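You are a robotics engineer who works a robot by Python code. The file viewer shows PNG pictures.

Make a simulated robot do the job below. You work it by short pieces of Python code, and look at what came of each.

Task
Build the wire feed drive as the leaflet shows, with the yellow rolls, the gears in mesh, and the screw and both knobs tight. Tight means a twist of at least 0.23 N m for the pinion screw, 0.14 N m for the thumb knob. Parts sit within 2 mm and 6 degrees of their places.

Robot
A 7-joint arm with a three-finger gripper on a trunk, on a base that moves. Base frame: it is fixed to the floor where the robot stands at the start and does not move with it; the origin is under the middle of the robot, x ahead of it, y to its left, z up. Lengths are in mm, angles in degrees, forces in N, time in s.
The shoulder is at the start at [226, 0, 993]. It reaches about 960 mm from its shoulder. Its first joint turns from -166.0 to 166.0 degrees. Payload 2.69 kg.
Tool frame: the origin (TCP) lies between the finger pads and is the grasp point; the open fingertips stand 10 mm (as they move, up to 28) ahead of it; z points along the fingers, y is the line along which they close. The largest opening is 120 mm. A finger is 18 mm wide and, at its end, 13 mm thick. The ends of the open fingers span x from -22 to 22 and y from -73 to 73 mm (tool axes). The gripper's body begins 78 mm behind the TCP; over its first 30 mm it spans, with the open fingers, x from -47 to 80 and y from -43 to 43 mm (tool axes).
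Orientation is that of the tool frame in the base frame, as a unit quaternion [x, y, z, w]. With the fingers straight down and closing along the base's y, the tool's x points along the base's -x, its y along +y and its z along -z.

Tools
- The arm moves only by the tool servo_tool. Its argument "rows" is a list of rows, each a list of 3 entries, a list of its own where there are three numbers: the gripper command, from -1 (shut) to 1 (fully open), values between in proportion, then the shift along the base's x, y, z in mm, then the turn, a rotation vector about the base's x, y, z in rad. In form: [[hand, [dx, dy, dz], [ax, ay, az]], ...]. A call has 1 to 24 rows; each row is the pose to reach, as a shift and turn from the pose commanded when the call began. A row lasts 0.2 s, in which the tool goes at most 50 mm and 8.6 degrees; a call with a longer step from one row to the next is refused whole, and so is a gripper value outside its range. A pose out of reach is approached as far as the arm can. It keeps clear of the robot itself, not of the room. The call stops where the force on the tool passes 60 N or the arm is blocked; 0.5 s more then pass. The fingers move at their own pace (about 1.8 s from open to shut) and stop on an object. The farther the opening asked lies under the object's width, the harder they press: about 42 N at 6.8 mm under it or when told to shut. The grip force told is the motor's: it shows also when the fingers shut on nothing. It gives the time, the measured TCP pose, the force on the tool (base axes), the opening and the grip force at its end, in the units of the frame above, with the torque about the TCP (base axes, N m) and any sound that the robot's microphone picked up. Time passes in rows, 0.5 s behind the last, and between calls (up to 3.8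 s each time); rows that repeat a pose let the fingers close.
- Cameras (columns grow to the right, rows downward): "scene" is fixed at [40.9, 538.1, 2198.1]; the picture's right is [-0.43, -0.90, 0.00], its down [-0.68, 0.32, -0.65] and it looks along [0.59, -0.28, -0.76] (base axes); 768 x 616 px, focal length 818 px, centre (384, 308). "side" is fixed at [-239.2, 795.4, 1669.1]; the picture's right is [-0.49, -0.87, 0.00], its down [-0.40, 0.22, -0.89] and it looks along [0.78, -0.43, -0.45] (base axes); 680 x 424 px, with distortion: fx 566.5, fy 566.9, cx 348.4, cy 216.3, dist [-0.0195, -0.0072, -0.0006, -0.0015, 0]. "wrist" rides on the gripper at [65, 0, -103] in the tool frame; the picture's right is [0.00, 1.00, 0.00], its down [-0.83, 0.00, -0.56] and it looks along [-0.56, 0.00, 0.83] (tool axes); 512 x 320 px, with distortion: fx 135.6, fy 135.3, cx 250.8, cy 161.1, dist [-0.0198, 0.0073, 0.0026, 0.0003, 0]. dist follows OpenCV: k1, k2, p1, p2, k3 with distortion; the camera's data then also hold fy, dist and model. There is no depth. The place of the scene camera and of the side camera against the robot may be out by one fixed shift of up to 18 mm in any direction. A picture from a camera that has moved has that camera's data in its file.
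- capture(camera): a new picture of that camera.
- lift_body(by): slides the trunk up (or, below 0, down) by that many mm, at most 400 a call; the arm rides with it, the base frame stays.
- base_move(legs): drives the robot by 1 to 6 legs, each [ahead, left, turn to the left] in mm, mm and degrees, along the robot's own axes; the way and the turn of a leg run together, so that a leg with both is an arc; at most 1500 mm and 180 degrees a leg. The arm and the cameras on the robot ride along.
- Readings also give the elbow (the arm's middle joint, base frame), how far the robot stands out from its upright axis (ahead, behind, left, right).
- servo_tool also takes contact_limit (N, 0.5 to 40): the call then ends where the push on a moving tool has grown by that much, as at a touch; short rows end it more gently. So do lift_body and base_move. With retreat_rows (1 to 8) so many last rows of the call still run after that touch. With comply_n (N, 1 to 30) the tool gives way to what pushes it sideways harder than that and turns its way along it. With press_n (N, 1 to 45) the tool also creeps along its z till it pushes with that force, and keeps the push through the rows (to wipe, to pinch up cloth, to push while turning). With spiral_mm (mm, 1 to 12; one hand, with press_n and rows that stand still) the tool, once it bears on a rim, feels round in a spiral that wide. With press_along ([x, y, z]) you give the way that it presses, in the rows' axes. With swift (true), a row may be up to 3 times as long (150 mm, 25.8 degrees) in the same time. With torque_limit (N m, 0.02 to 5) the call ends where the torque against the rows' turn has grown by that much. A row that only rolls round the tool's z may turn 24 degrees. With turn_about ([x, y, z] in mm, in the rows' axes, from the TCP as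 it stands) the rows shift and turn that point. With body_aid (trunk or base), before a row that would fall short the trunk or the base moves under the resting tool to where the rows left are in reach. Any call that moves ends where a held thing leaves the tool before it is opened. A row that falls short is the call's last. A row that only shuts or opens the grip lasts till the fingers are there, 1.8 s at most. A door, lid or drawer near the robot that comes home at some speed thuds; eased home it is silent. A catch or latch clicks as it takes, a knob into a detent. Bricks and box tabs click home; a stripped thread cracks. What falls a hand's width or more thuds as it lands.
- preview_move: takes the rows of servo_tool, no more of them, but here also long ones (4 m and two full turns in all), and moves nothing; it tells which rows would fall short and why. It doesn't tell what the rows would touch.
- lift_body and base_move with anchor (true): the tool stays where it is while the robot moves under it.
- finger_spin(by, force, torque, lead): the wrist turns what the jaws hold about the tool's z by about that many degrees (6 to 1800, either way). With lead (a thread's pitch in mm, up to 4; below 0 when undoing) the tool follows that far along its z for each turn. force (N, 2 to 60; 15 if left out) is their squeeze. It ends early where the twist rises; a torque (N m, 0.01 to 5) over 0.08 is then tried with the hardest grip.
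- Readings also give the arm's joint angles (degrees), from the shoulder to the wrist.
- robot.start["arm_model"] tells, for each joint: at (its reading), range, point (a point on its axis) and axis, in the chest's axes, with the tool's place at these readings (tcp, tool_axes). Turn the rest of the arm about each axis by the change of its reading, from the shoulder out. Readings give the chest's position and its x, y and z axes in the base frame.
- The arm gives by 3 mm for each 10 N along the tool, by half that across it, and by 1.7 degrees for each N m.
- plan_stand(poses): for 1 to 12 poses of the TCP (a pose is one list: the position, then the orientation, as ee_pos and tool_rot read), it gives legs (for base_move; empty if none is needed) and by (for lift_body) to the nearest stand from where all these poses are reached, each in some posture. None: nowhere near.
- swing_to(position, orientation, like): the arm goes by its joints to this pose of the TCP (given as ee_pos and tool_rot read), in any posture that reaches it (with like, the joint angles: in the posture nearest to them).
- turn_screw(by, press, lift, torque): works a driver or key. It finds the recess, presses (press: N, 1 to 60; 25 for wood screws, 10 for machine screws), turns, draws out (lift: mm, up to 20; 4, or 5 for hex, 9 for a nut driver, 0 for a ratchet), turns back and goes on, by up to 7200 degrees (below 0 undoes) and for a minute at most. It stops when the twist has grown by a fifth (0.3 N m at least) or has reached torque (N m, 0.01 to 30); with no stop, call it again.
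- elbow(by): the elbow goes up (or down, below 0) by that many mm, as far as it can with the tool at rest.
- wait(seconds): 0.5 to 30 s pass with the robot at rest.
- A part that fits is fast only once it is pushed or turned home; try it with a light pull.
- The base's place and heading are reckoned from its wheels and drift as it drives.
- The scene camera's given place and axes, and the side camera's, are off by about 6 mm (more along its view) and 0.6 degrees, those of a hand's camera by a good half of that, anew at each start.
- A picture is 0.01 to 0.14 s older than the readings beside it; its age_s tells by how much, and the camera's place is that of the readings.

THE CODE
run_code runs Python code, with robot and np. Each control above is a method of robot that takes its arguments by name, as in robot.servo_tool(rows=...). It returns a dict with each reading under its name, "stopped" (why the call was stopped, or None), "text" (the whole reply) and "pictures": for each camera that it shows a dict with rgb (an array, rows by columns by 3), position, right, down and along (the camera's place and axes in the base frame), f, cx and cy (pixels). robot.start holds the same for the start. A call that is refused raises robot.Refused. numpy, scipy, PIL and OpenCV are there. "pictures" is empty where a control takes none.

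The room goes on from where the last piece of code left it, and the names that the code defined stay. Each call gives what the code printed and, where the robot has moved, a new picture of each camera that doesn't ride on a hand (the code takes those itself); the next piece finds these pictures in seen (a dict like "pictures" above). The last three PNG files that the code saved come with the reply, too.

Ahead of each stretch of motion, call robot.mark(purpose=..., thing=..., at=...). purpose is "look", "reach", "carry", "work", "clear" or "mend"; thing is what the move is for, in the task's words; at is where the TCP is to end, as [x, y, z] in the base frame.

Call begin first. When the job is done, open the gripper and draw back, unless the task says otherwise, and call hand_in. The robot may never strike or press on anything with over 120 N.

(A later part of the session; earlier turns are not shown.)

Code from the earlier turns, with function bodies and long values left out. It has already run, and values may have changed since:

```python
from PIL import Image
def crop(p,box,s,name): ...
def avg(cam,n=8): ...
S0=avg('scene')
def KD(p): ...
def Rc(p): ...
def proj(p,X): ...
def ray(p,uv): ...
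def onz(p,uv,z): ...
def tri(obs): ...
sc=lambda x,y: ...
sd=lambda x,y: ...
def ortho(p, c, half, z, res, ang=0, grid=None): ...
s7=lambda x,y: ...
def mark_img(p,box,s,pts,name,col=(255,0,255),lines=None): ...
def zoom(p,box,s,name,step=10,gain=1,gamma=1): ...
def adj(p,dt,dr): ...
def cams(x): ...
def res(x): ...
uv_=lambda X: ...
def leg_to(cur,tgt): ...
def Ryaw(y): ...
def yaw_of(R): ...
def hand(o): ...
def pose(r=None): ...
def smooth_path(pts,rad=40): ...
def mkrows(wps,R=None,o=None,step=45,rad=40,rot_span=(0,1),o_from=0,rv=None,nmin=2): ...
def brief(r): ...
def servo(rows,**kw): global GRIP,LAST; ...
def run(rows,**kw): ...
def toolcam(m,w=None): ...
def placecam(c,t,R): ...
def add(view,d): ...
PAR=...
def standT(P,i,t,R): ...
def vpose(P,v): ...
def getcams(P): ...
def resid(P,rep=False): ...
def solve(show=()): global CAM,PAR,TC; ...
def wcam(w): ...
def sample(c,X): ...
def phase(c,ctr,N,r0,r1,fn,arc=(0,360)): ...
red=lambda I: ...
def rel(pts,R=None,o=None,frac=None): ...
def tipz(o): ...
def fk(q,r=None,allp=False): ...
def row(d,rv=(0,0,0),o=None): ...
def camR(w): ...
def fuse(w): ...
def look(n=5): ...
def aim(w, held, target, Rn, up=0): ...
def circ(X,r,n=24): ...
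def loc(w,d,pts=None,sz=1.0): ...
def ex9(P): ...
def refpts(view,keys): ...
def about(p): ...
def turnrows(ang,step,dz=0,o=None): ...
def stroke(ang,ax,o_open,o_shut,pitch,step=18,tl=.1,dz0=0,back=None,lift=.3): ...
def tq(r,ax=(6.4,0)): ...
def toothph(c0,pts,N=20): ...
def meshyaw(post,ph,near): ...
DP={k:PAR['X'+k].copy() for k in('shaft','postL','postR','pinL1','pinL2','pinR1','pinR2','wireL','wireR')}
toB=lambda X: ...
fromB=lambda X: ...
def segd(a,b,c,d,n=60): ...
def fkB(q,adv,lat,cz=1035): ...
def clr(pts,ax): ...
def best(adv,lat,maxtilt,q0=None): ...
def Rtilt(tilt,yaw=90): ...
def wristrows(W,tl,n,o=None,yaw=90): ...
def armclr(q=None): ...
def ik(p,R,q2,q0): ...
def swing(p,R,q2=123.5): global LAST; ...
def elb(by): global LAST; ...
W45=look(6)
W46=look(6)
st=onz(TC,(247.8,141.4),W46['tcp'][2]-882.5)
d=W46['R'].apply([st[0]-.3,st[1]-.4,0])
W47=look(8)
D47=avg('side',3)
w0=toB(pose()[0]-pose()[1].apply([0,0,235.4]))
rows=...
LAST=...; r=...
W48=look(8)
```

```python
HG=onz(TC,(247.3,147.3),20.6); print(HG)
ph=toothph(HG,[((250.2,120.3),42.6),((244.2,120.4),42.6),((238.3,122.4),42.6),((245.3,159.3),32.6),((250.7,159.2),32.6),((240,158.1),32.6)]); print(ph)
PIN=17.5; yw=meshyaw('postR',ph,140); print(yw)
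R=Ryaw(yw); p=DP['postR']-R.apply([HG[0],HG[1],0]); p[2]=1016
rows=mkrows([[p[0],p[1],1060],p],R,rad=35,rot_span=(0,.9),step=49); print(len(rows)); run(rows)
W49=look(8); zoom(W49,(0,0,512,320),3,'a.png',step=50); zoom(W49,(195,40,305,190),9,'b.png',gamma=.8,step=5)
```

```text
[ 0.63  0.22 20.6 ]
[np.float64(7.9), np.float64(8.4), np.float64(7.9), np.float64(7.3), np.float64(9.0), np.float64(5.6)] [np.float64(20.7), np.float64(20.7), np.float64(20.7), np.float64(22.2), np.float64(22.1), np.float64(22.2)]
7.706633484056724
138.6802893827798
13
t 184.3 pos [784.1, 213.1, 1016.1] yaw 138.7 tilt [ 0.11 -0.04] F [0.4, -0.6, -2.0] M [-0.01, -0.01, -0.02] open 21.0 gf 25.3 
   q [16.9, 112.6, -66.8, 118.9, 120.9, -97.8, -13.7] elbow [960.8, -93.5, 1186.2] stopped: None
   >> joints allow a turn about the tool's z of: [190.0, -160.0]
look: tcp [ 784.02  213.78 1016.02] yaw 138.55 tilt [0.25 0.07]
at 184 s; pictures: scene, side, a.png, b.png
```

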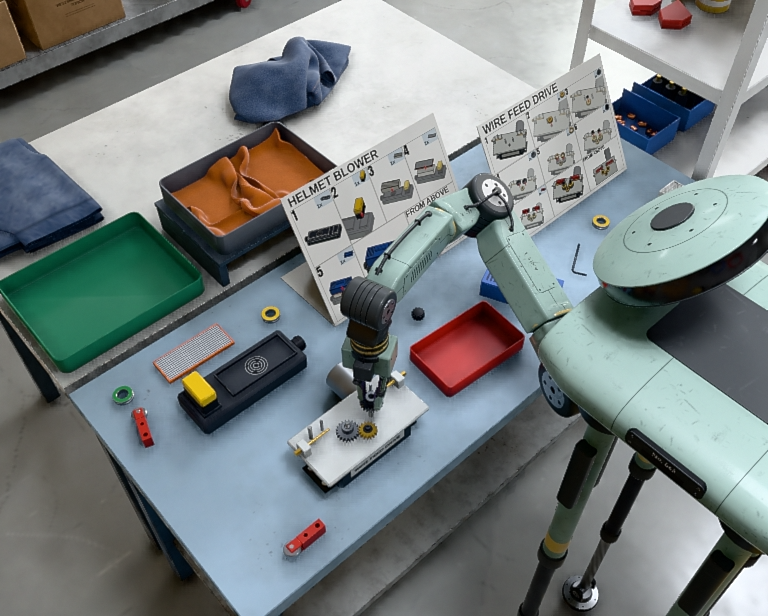

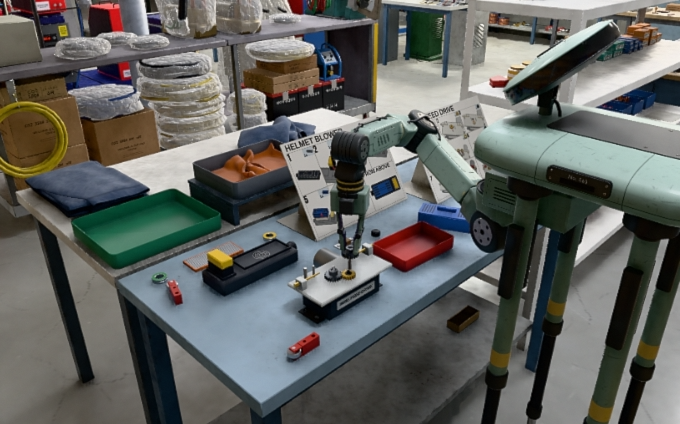

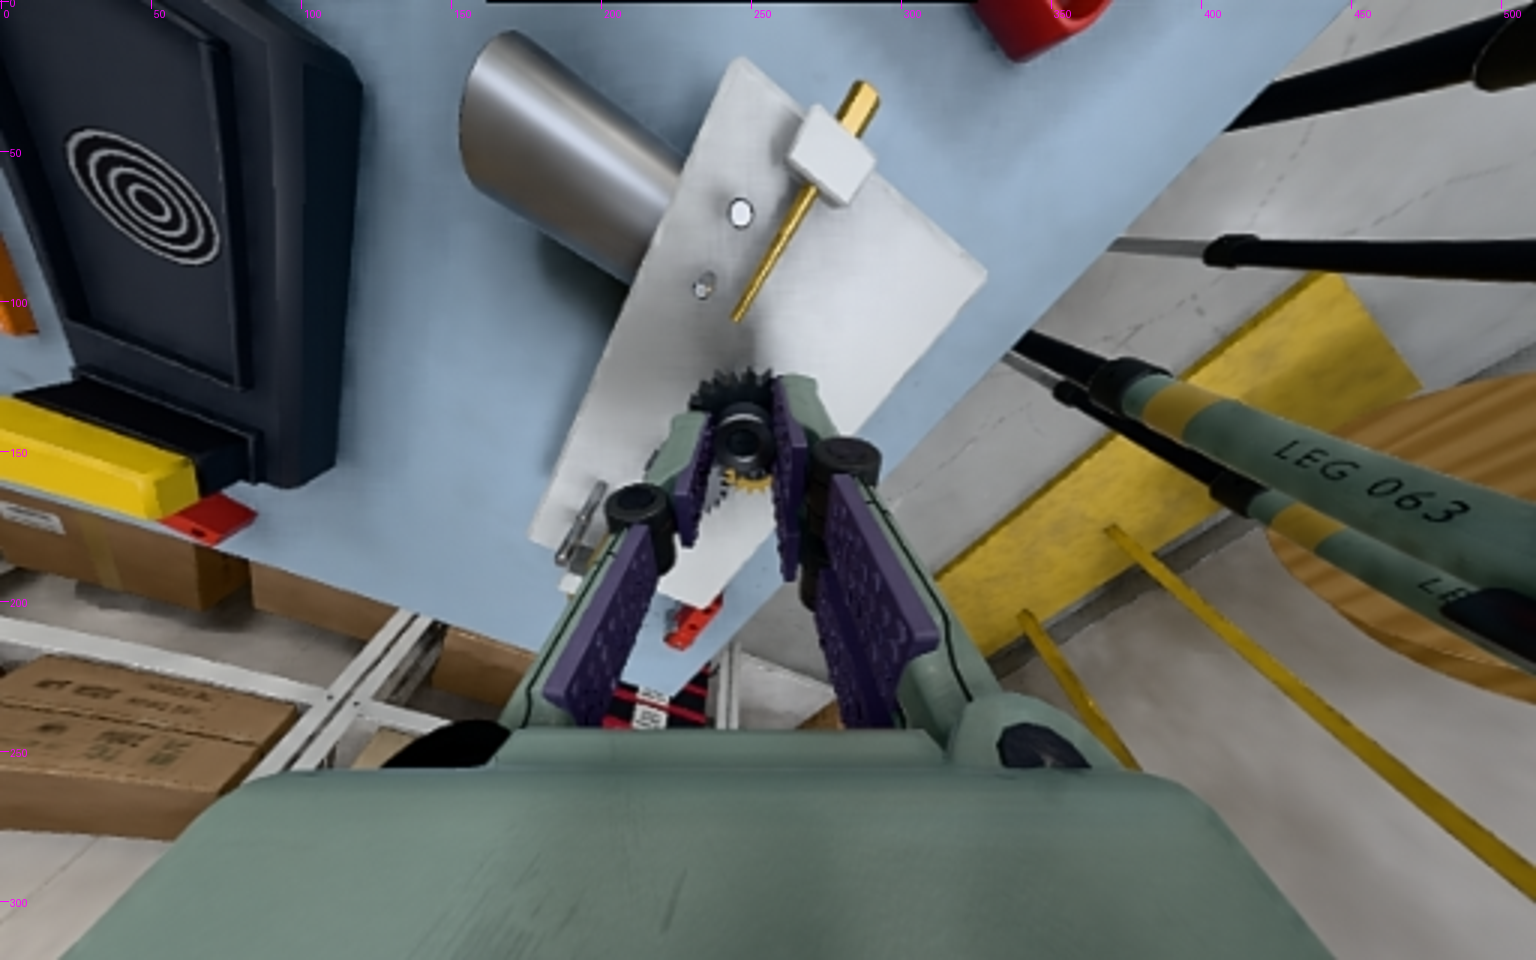

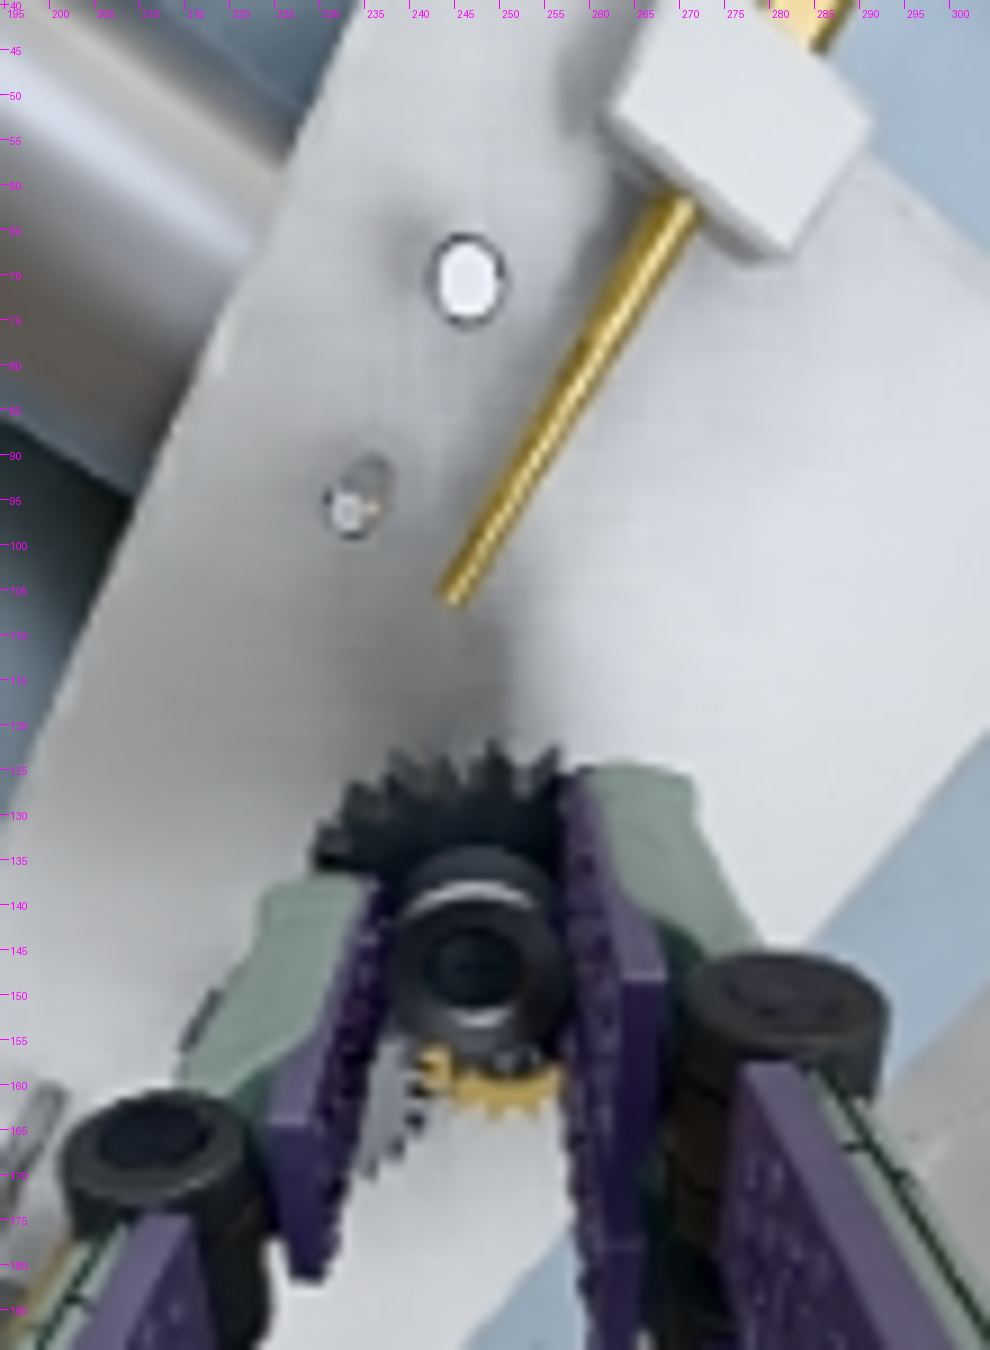

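```python
T=loc(W49,{'pinR1':(246.4,70.7),'pinR2':(233.3,96.3),'wireR':(244.3,106.3)},DP); st=T(DP['postR'])
print(st, HG, pose())
import inspect
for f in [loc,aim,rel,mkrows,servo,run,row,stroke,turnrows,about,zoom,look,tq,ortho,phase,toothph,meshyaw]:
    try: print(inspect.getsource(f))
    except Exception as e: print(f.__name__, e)
```

```text
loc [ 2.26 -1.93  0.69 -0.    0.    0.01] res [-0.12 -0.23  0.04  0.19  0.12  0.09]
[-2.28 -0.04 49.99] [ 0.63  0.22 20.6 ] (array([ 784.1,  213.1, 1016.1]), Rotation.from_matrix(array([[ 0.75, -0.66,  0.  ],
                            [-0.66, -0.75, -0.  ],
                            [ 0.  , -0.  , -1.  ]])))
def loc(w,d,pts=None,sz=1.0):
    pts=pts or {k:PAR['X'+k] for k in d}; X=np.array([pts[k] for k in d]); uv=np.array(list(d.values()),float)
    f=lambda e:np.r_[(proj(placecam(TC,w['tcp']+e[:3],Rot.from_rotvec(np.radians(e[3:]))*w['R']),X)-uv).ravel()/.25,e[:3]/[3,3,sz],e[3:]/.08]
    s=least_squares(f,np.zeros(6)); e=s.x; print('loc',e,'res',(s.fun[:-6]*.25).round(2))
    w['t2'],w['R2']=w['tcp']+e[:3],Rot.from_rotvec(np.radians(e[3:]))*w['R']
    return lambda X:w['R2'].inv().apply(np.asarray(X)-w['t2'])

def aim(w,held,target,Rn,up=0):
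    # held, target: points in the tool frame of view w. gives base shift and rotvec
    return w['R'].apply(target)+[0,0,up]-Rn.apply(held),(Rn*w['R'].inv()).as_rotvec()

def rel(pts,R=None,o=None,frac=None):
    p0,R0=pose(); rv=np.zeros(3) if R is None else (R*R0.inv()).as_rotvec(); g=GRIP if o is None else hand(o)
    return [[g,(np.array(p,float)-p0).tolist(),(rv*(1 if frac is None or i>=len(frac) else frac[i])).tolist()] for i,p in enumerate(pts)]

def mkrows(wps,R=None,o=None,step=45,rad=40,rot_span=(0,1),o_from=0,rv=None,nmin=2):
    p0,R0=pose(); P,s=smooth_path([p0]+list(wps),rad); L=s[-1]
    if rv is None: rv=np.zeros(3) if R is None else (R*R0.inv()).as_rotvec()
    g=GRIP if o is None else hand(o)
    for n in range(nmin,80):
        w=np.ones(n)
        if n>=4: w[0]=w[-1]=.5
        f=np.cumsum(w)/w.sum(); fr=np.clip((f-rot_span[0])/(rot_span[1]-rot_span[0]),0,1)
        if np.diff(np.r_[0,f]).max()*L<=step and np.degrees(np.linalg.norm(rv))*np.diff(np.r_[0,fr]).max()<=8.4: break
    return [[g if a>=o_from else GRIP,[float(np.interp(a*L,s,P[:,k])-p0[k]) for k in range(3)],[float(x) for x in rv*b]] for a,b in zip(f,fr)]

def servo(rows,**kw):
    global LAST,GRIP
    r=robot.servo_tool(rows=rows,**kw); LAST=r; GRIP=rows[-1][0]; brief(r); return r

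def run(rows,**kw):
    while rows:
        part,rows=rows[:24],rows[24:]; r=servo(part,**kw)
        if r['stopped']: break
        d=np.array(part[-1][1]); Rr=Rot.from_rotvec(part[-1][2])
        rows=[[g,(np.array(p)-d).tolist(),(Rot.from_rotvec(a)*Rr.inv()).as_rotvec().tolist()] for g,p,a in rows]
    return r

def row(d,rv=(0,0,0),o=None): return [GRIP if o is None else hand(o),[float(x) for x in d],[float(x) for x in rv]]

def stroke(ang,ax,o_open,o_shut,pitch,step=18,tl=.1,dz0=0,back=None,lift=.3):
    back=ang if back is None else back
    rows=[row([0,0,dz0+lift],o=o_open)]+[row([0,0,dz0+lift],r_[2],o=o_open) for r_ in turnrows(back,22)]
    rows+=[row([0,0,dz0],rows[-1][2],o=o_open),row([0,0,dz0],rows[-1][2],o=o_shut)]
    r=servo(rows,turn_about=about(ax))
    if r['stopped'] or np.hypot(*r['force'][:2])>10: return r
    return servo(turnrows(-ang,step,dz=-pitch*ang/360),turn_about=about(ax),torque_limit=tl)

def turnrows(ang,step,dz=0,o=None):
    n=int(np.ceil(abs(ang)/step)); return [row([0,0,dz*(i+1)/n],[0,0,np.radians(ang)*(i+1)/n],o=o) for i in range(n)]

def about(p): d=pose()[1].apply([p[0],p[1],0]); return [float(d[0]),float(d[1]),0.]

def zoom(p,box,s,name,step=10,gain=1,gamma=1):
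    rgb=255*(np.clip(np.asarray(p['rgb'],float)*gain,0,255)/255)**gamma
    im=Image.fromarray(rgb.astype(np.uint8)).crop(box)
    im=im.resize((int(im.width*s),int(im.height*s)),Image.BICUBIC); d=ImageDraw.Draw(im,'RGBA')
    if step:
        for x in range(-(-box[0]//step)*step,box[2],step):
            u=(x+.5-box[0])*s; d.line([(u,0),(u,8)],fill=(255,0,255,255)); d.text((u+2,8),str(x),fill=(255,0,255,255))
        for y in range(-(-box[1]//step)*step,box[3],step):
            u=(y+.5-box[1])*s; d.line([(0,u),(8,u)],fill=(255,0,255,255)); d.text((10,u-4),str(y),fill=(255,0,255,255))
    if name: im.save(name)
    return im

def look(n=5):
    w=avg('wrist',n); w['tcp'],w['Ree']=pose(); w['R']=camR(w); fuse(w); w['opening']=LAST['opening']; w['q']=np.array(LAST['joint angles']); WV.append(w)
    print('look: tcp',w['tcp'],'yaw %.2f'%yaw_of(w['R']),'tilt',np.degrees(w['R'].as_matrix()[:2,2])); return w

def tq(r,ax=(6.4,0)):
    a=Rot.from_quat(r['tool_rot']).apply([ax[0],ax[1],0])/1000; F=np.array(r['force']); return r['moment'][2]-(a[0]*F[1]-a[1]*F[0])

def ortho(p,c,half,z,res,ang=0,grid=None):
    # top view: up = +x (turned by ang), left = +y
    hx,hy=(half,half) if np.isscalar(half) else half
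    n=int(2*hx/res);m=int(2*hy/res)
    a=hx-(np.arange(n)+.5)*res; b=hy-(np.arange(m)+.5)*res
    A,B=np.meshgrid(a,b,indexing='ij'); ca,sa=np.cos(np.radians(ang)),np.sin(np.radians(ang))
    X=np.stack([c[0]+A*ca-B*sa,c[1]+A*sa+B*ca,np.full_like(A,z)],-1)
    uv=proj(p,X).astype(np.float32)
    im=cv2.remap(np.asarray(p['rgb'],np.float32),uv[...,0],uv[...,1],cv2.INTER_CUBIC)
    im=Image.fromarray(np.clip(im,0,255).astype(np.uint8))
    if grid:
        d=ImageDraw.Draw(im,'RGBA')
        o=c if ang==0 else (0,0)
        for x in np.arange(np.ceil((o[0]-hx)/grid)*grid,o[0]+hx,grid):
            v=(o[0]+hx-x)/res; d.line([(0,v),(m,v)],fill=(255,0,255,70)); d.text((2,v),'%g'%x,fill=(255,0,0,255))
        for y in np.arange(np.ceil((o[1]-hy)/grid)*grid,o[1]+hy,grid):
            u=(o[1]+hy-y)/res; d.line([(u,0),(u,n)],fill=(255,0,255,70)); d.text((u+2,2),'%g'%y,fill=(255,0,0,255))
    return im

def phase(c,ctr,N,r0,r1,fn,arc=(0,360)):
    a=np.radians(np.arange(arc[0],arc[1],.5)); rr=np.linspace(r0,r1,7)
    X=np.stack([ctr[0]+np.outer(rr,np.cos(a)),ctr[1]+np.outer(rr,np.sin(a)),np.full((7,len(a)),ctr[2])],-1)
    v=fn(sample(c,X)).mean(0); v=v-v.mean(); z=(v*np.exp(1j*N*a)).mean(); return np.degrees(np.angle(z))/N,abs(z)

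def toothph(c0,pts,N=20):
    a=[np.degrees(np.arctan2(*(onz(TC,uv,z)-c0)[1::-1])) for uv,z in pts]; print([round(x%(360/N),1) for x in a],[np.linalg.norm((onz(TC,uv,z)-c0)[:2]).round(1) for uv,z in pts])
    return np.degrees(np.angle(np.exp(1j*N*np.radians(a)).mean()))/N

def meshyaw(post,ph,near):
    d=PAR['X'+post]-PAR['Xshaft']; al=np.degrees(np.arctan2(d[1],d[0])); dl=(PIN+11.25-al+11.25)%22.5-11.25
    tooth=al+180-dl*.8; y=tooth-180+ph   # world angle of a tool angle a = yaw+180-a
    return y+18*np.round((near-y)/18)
at 184 s; pictures: none, as the robot has not moved
```

```python
zoom(W49,(200,55,300,175),9,'a.png')
zoom(W49,(0,0,512,320),2,'b.png',step=50)
print(W49['tcp'],yaw_of(W49['R']),yaw_of(W49['R2']))
```

```text
[ 784.02  213.78 1016.02] 138.55126034546944 138.5644077683608
at 184 s; pictures: a.png, b.png
```

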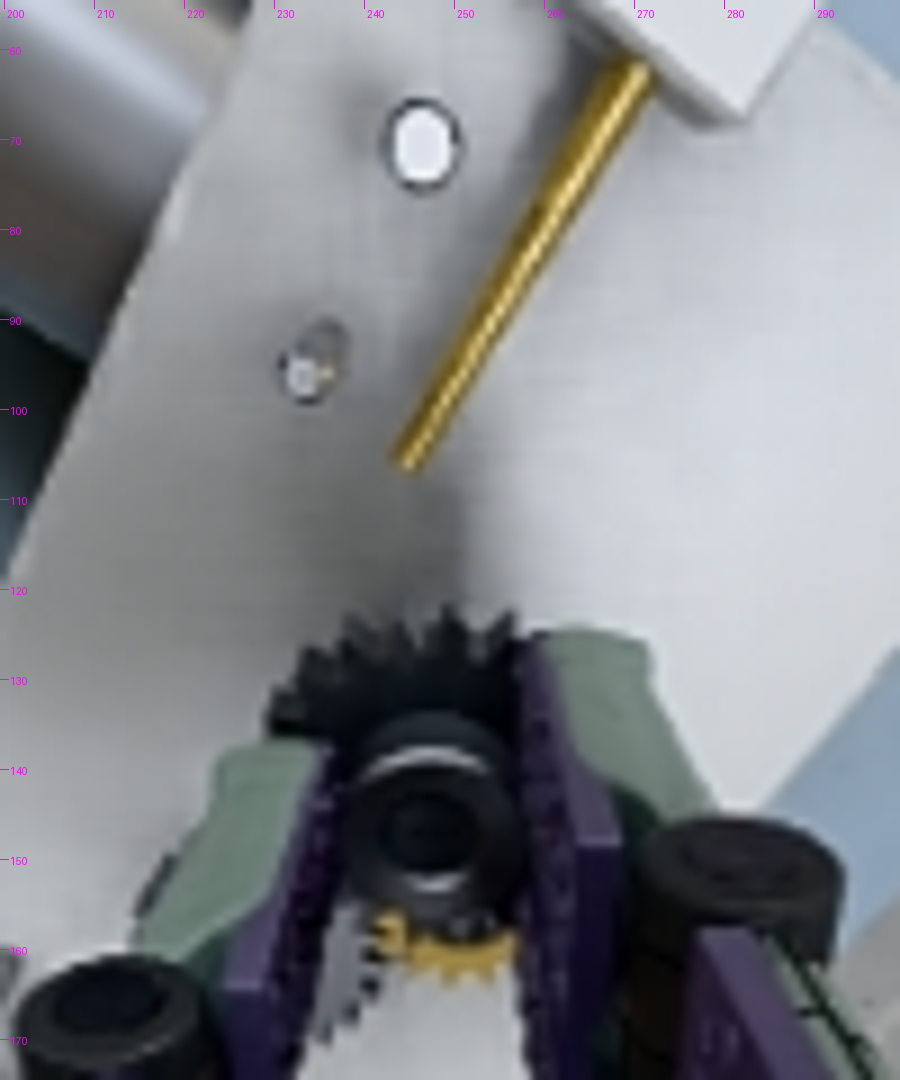

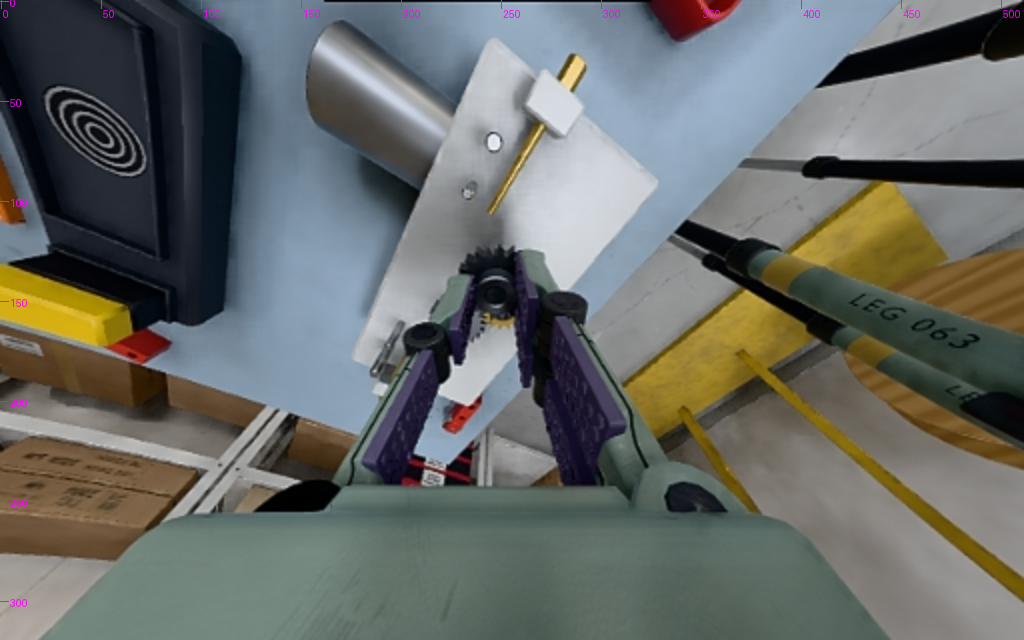

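```python
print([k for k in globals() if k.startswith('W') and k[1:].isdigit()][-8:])
ims=[]
for w in [W47,W48,W49]:
    ims.append(zoom(w,(224,112,268,160),11,None,gamma=.6))
im=Image.new('RGB',(sum(i.width for i in ims),ims[0].height))
x=0
for i in ims: im.paste(i,(x,0)); x+=i.width
im.save('a.png')
for w in [W47,W48,W49]: print(w['tcp'],yaw_of(w['R']))
```

```text
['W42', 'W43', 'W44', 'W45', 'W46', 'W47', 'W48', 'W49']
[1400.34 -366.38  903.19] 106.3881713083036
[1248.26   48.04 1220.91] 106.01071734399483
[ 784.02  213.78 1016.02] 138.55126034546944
at 184 s; pictures: a.png
```

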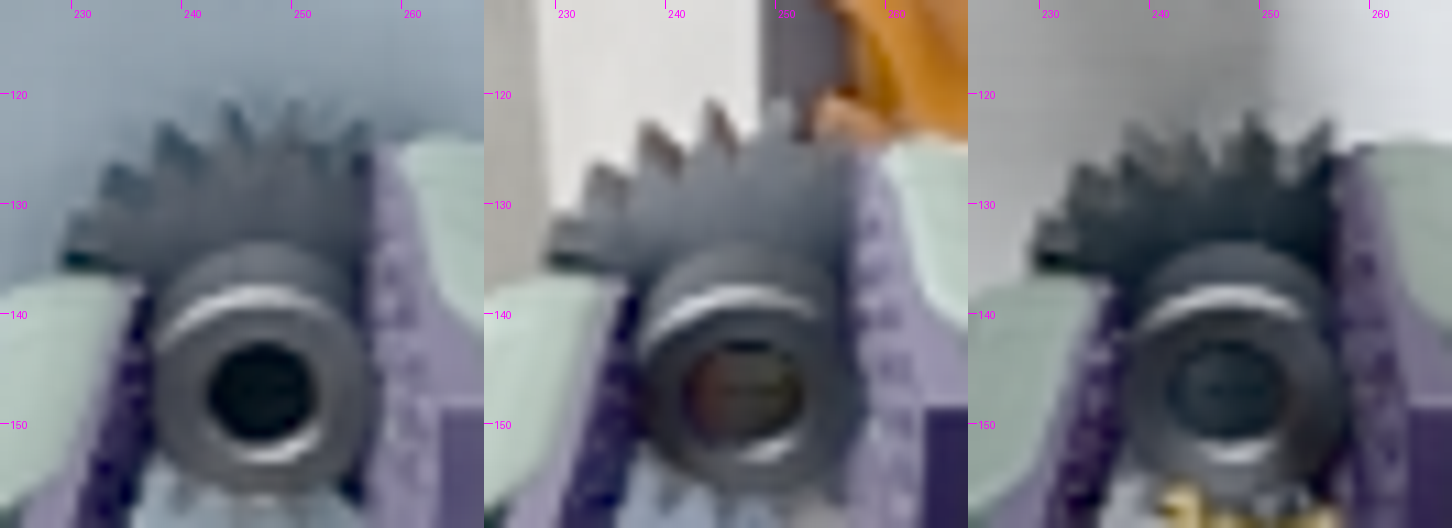

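```python
d=W49['R'].apply(st-HG); print(d)
p0=pose()[0]
robot.mark(purpose='carry',thing='second steel gear onto the right post',at=[p0[0]+d[0],p0[1]+d[1],977])
rows=[row([d[0]*.6,d[1]*.6,-1]),row([d[0],d[1],-3])]+[row([d[0],d[1],-z]) for z in (6,9,12,15,17,19,21,24,27,29,31,33,35,37,38.5,40,41,42)]
r=servo(rows,contact_limit=6)
W50=look(); zoom(W50,(200,85,300,185),9,'a.png',gamma=.7)
```

```text
[ -1.88   2.15 -29.4 ]
t 188.7 pos [782.9, 215.0, 976.9] yaw 138.7 tilt [ 0.11 -0.04] F [-0.5, -1.5, 0.3] M [-0.03, 0.02, 0.01] open 21.0 gf 25.1 
   q [16.7, 110.4, -70.9, 122.1, 117.2, -94.5, -12.6] elbow [968.6, -89.2, 1171.2] stopped: stopped in row 20: the force on the tool changed by as much as was asked; the commanded pose now lies on the row's line, as far along as the tool got
   >> joints allow a turn about the tool's z of: [190.0, -160.0]
   >> stopped in row 20: the force on the tool changed by as much as was asked; the commanded pose now lies on the row's line, as far along as the tool got
look: tcp [783.81 216.04 977.5 ] yaw 138.54 tilt [0.07 0.07]
at 189 s; pictures: scene, side, a.png
```

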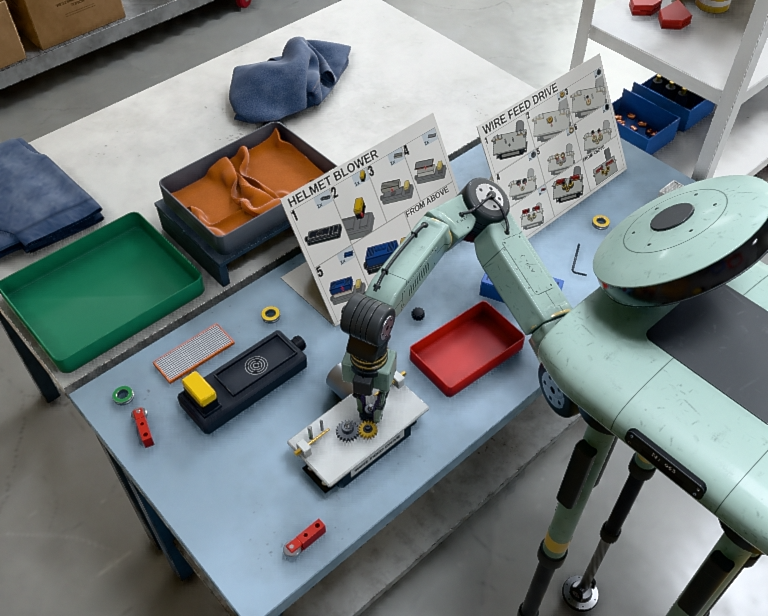

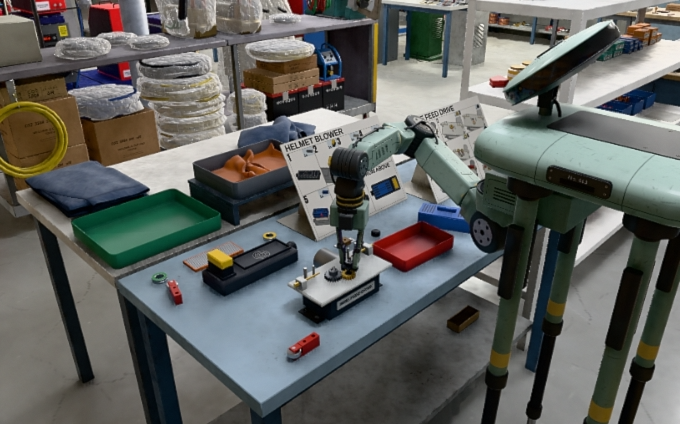

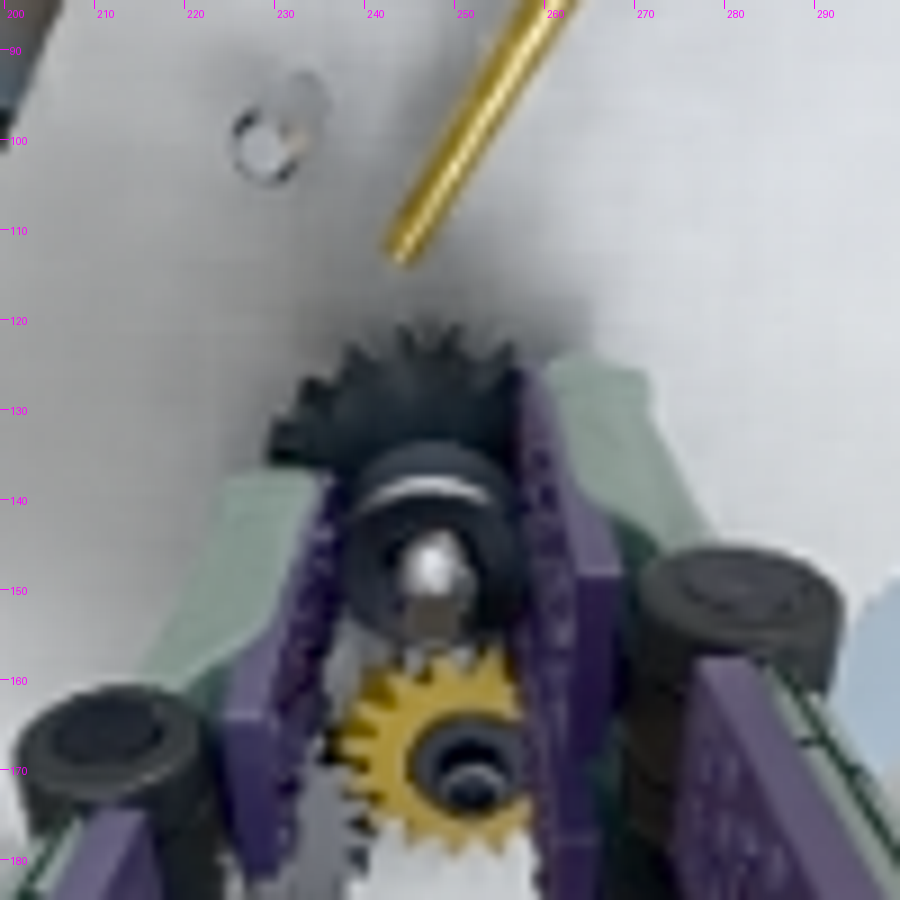

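```python
p0=pose()[0]
robot.mark(purpose='clear',thing='second steel gear',at=[p0[0],p0[1],1025])
r=servo([row([0,0,0],o=28),row([0,0,8],o=28),row([0,0,25],o=32),row([0,0,48],o=45)])
W51=look(); zoom(W51,(190,55,310,185),8,'a.png',gamma=.7)
```

```text
t 190.2 pos [782.3, 216.2, 1025.6] yaw 138.7 tilt [ 0.07 -0.15] F [-0.1, 0.3, 0.0] M [0.01, -0.02, -0.03] open 44.9 gf 0.0 
   q [16.1, 112.7, -65.8, 117.5, 121.5, -99.2, -13.6] elbow [958.5, -89.6, 1184.7] stopped: None
   >> joints allow a turn about the tool's z of: [190.0, -160.0]
look: tcp [ 782.5   216.79 1025.51] yaw 138.62 tilt [0.09 0.  ]
at 190 s; pictures: scene, side, a.png
```

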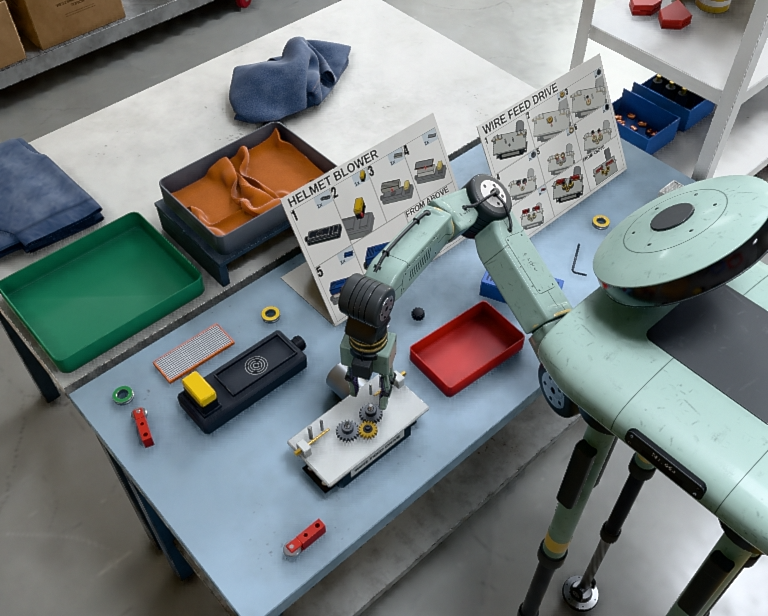

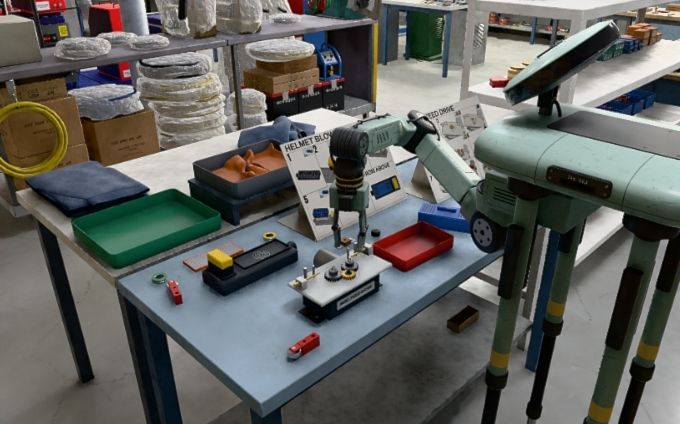

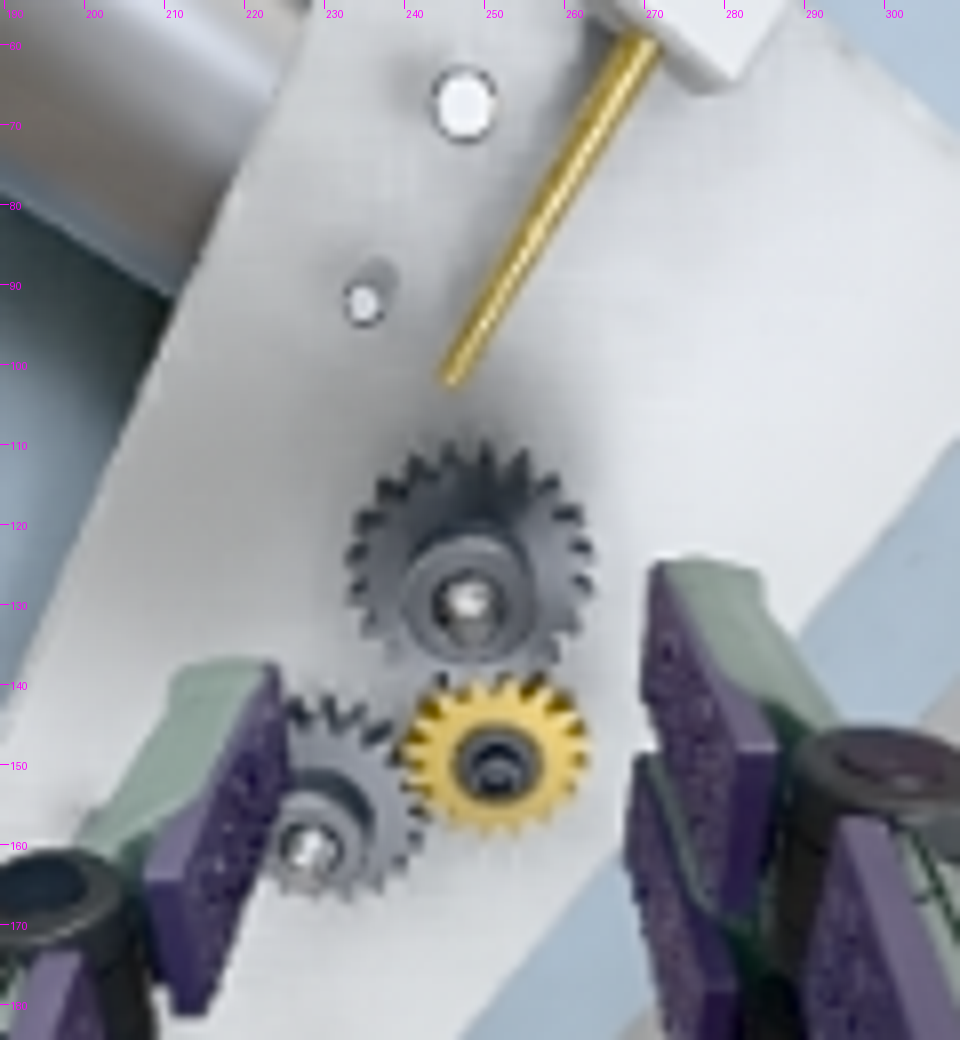

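```python
zoom(S0,(475,50,635,240),6,'a.png',step=0)
Sx=avg('scene',6)
zoom(Sx,(240,260,380,380),8,'b.png')
print(toB([1149.4,283,872]))
for y in (16,40,60):
    rows=mkrows([[1000,270,1040],[1140,281,945]],R=Ryaw(y),o=55)
    print(y,len(rows),robot.preview_move(rows=rows)['text'])
```

```text
[835.08 252.52 872.  ]
16 16 every row is in reach
40 13 every row is in reach
60 11 every row is in reach
at 190 s; pictures: scene, side, a.png, b.png
```

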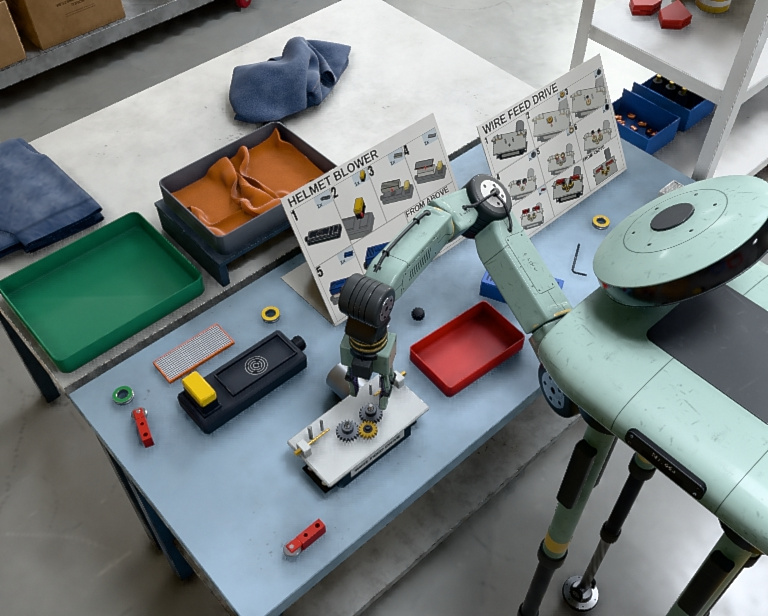

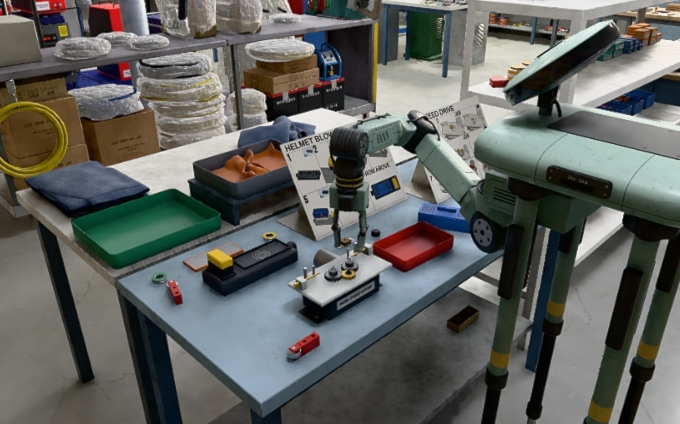

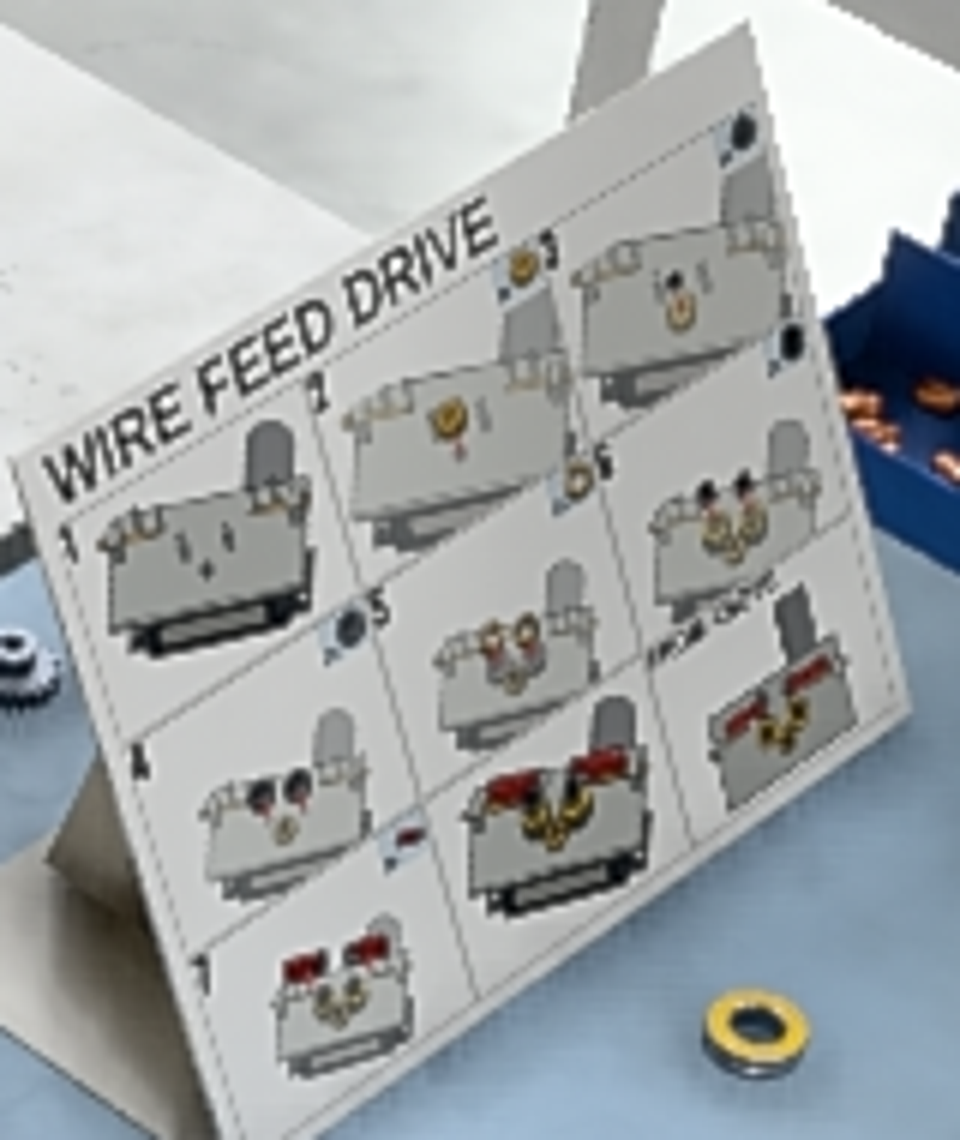

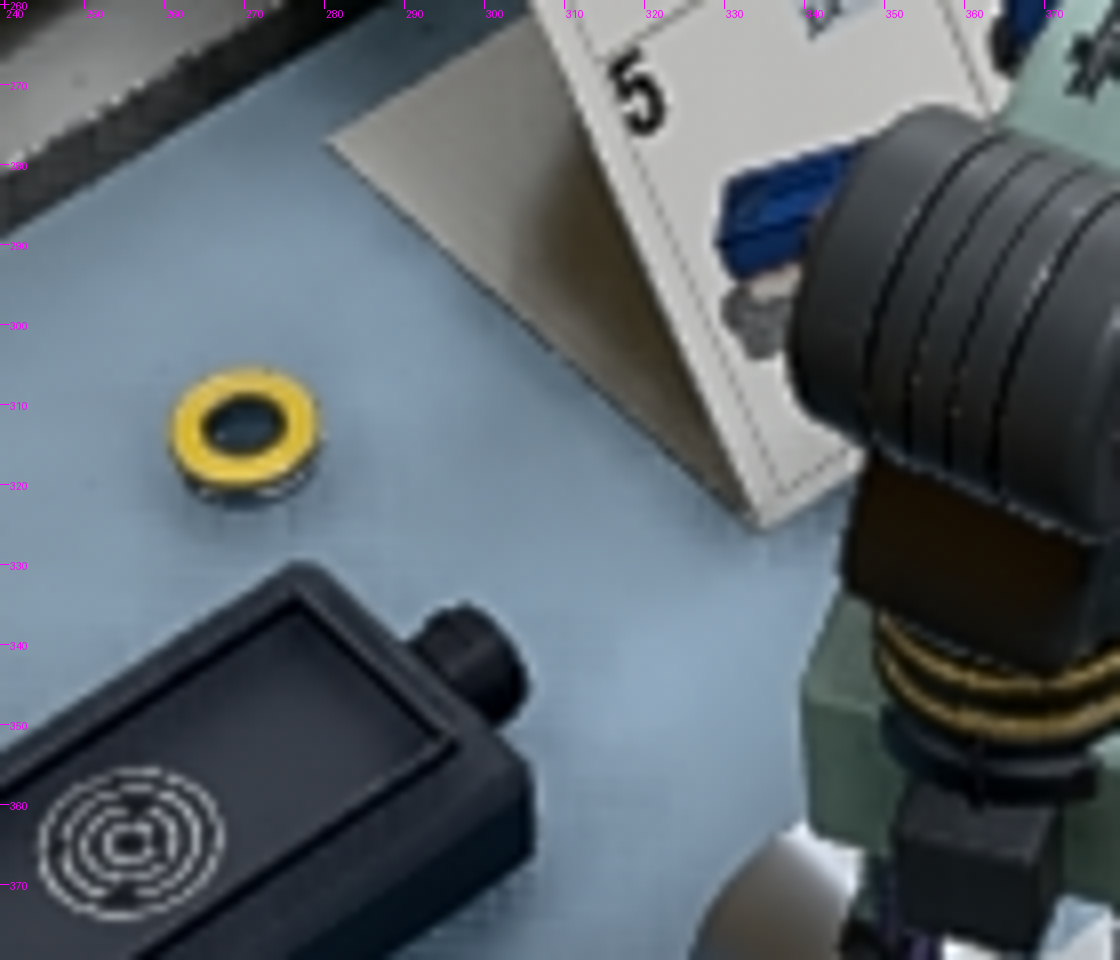

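```python
pts,ax,T_=fk(LAST['joint angles'],allp=True); print(np.round([toB(p) for p in pts]))
for z in (890,905): print(toB(onz(CAM['S'],(277,330),z)))
print(toB(onz(CAM['S'],(334.5,325.5),861)),toB(onz(CAM['S'],(280,277),861)),onz(CAM['S'],(270,312.8),872))
print(LAST['robot x'] if 'robot x' in LAST else [l for l in LAST['text'].split('\n') if l.startswith('robot')])
```

```text
[[ 225.    6. 1134.]
 [ 225.    6. 1034.]
 [ 321.  -22. 1076.]
 [ 548.  -54. 1187.]
 [ 541.   61. 1223.]
 [ 462.  290. 1261.]
 [ 462.  290. 1191.]
 [ 463.  289. 1026.]]
[773.99 277.07 890.  ]
[763.29 283.15 905.  ]
[722.57 166.55 861.  ] [912.56 168.47 861.  ] [1149.14  282.88  872.  ]
['robot x, y, heading: [413.8, -186.4, 16.1]']
at 190 s; pictures: none, as the robot has not moved
```

```python
R1=np.array([1149.2,282.9,872.])+[-2,2,0]
robot.mark(purpose='reach',thing='first yellow roll',at=[R1[0],R1[1],892])
rows=mkrows([fromB([790,275,1020]),[R1[0],R1[1],925]],R=Ryaw(16),o=54,rot_span=(0,.72),rad=60)
print(len(rows))
r=run(rows)
W52=look(); zoom(W52,(190,85,310,185),8,'a.png',gamma=.8); zoom(W52,(0,0,512,320),2,'b.png',step=50)
```

```text
22
t 195.1 pos [1146.6, 283.1, 925.4] yaw 16.3 tilt [ 0.02 -0.11] F [-0.8, -0.3, 0.2] M [-0.03, 0.02, -0.03] open 53.7 gf 0.0 
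   q [6.4, 105.6, -95.8, 56.5, 106.1, -93.9, 49.5] elbow [966.8, -29.2, 1127.5] stopped: None
   >> joints allow a turn about the tool's z of: [120.0, -220.0]
look: tcp [1147.01  282.77  925.41] yaw 16.40 tilt [ 0.05 -0.1 ]
at 195 s; pictures: scene, side, a.png, b.png
```

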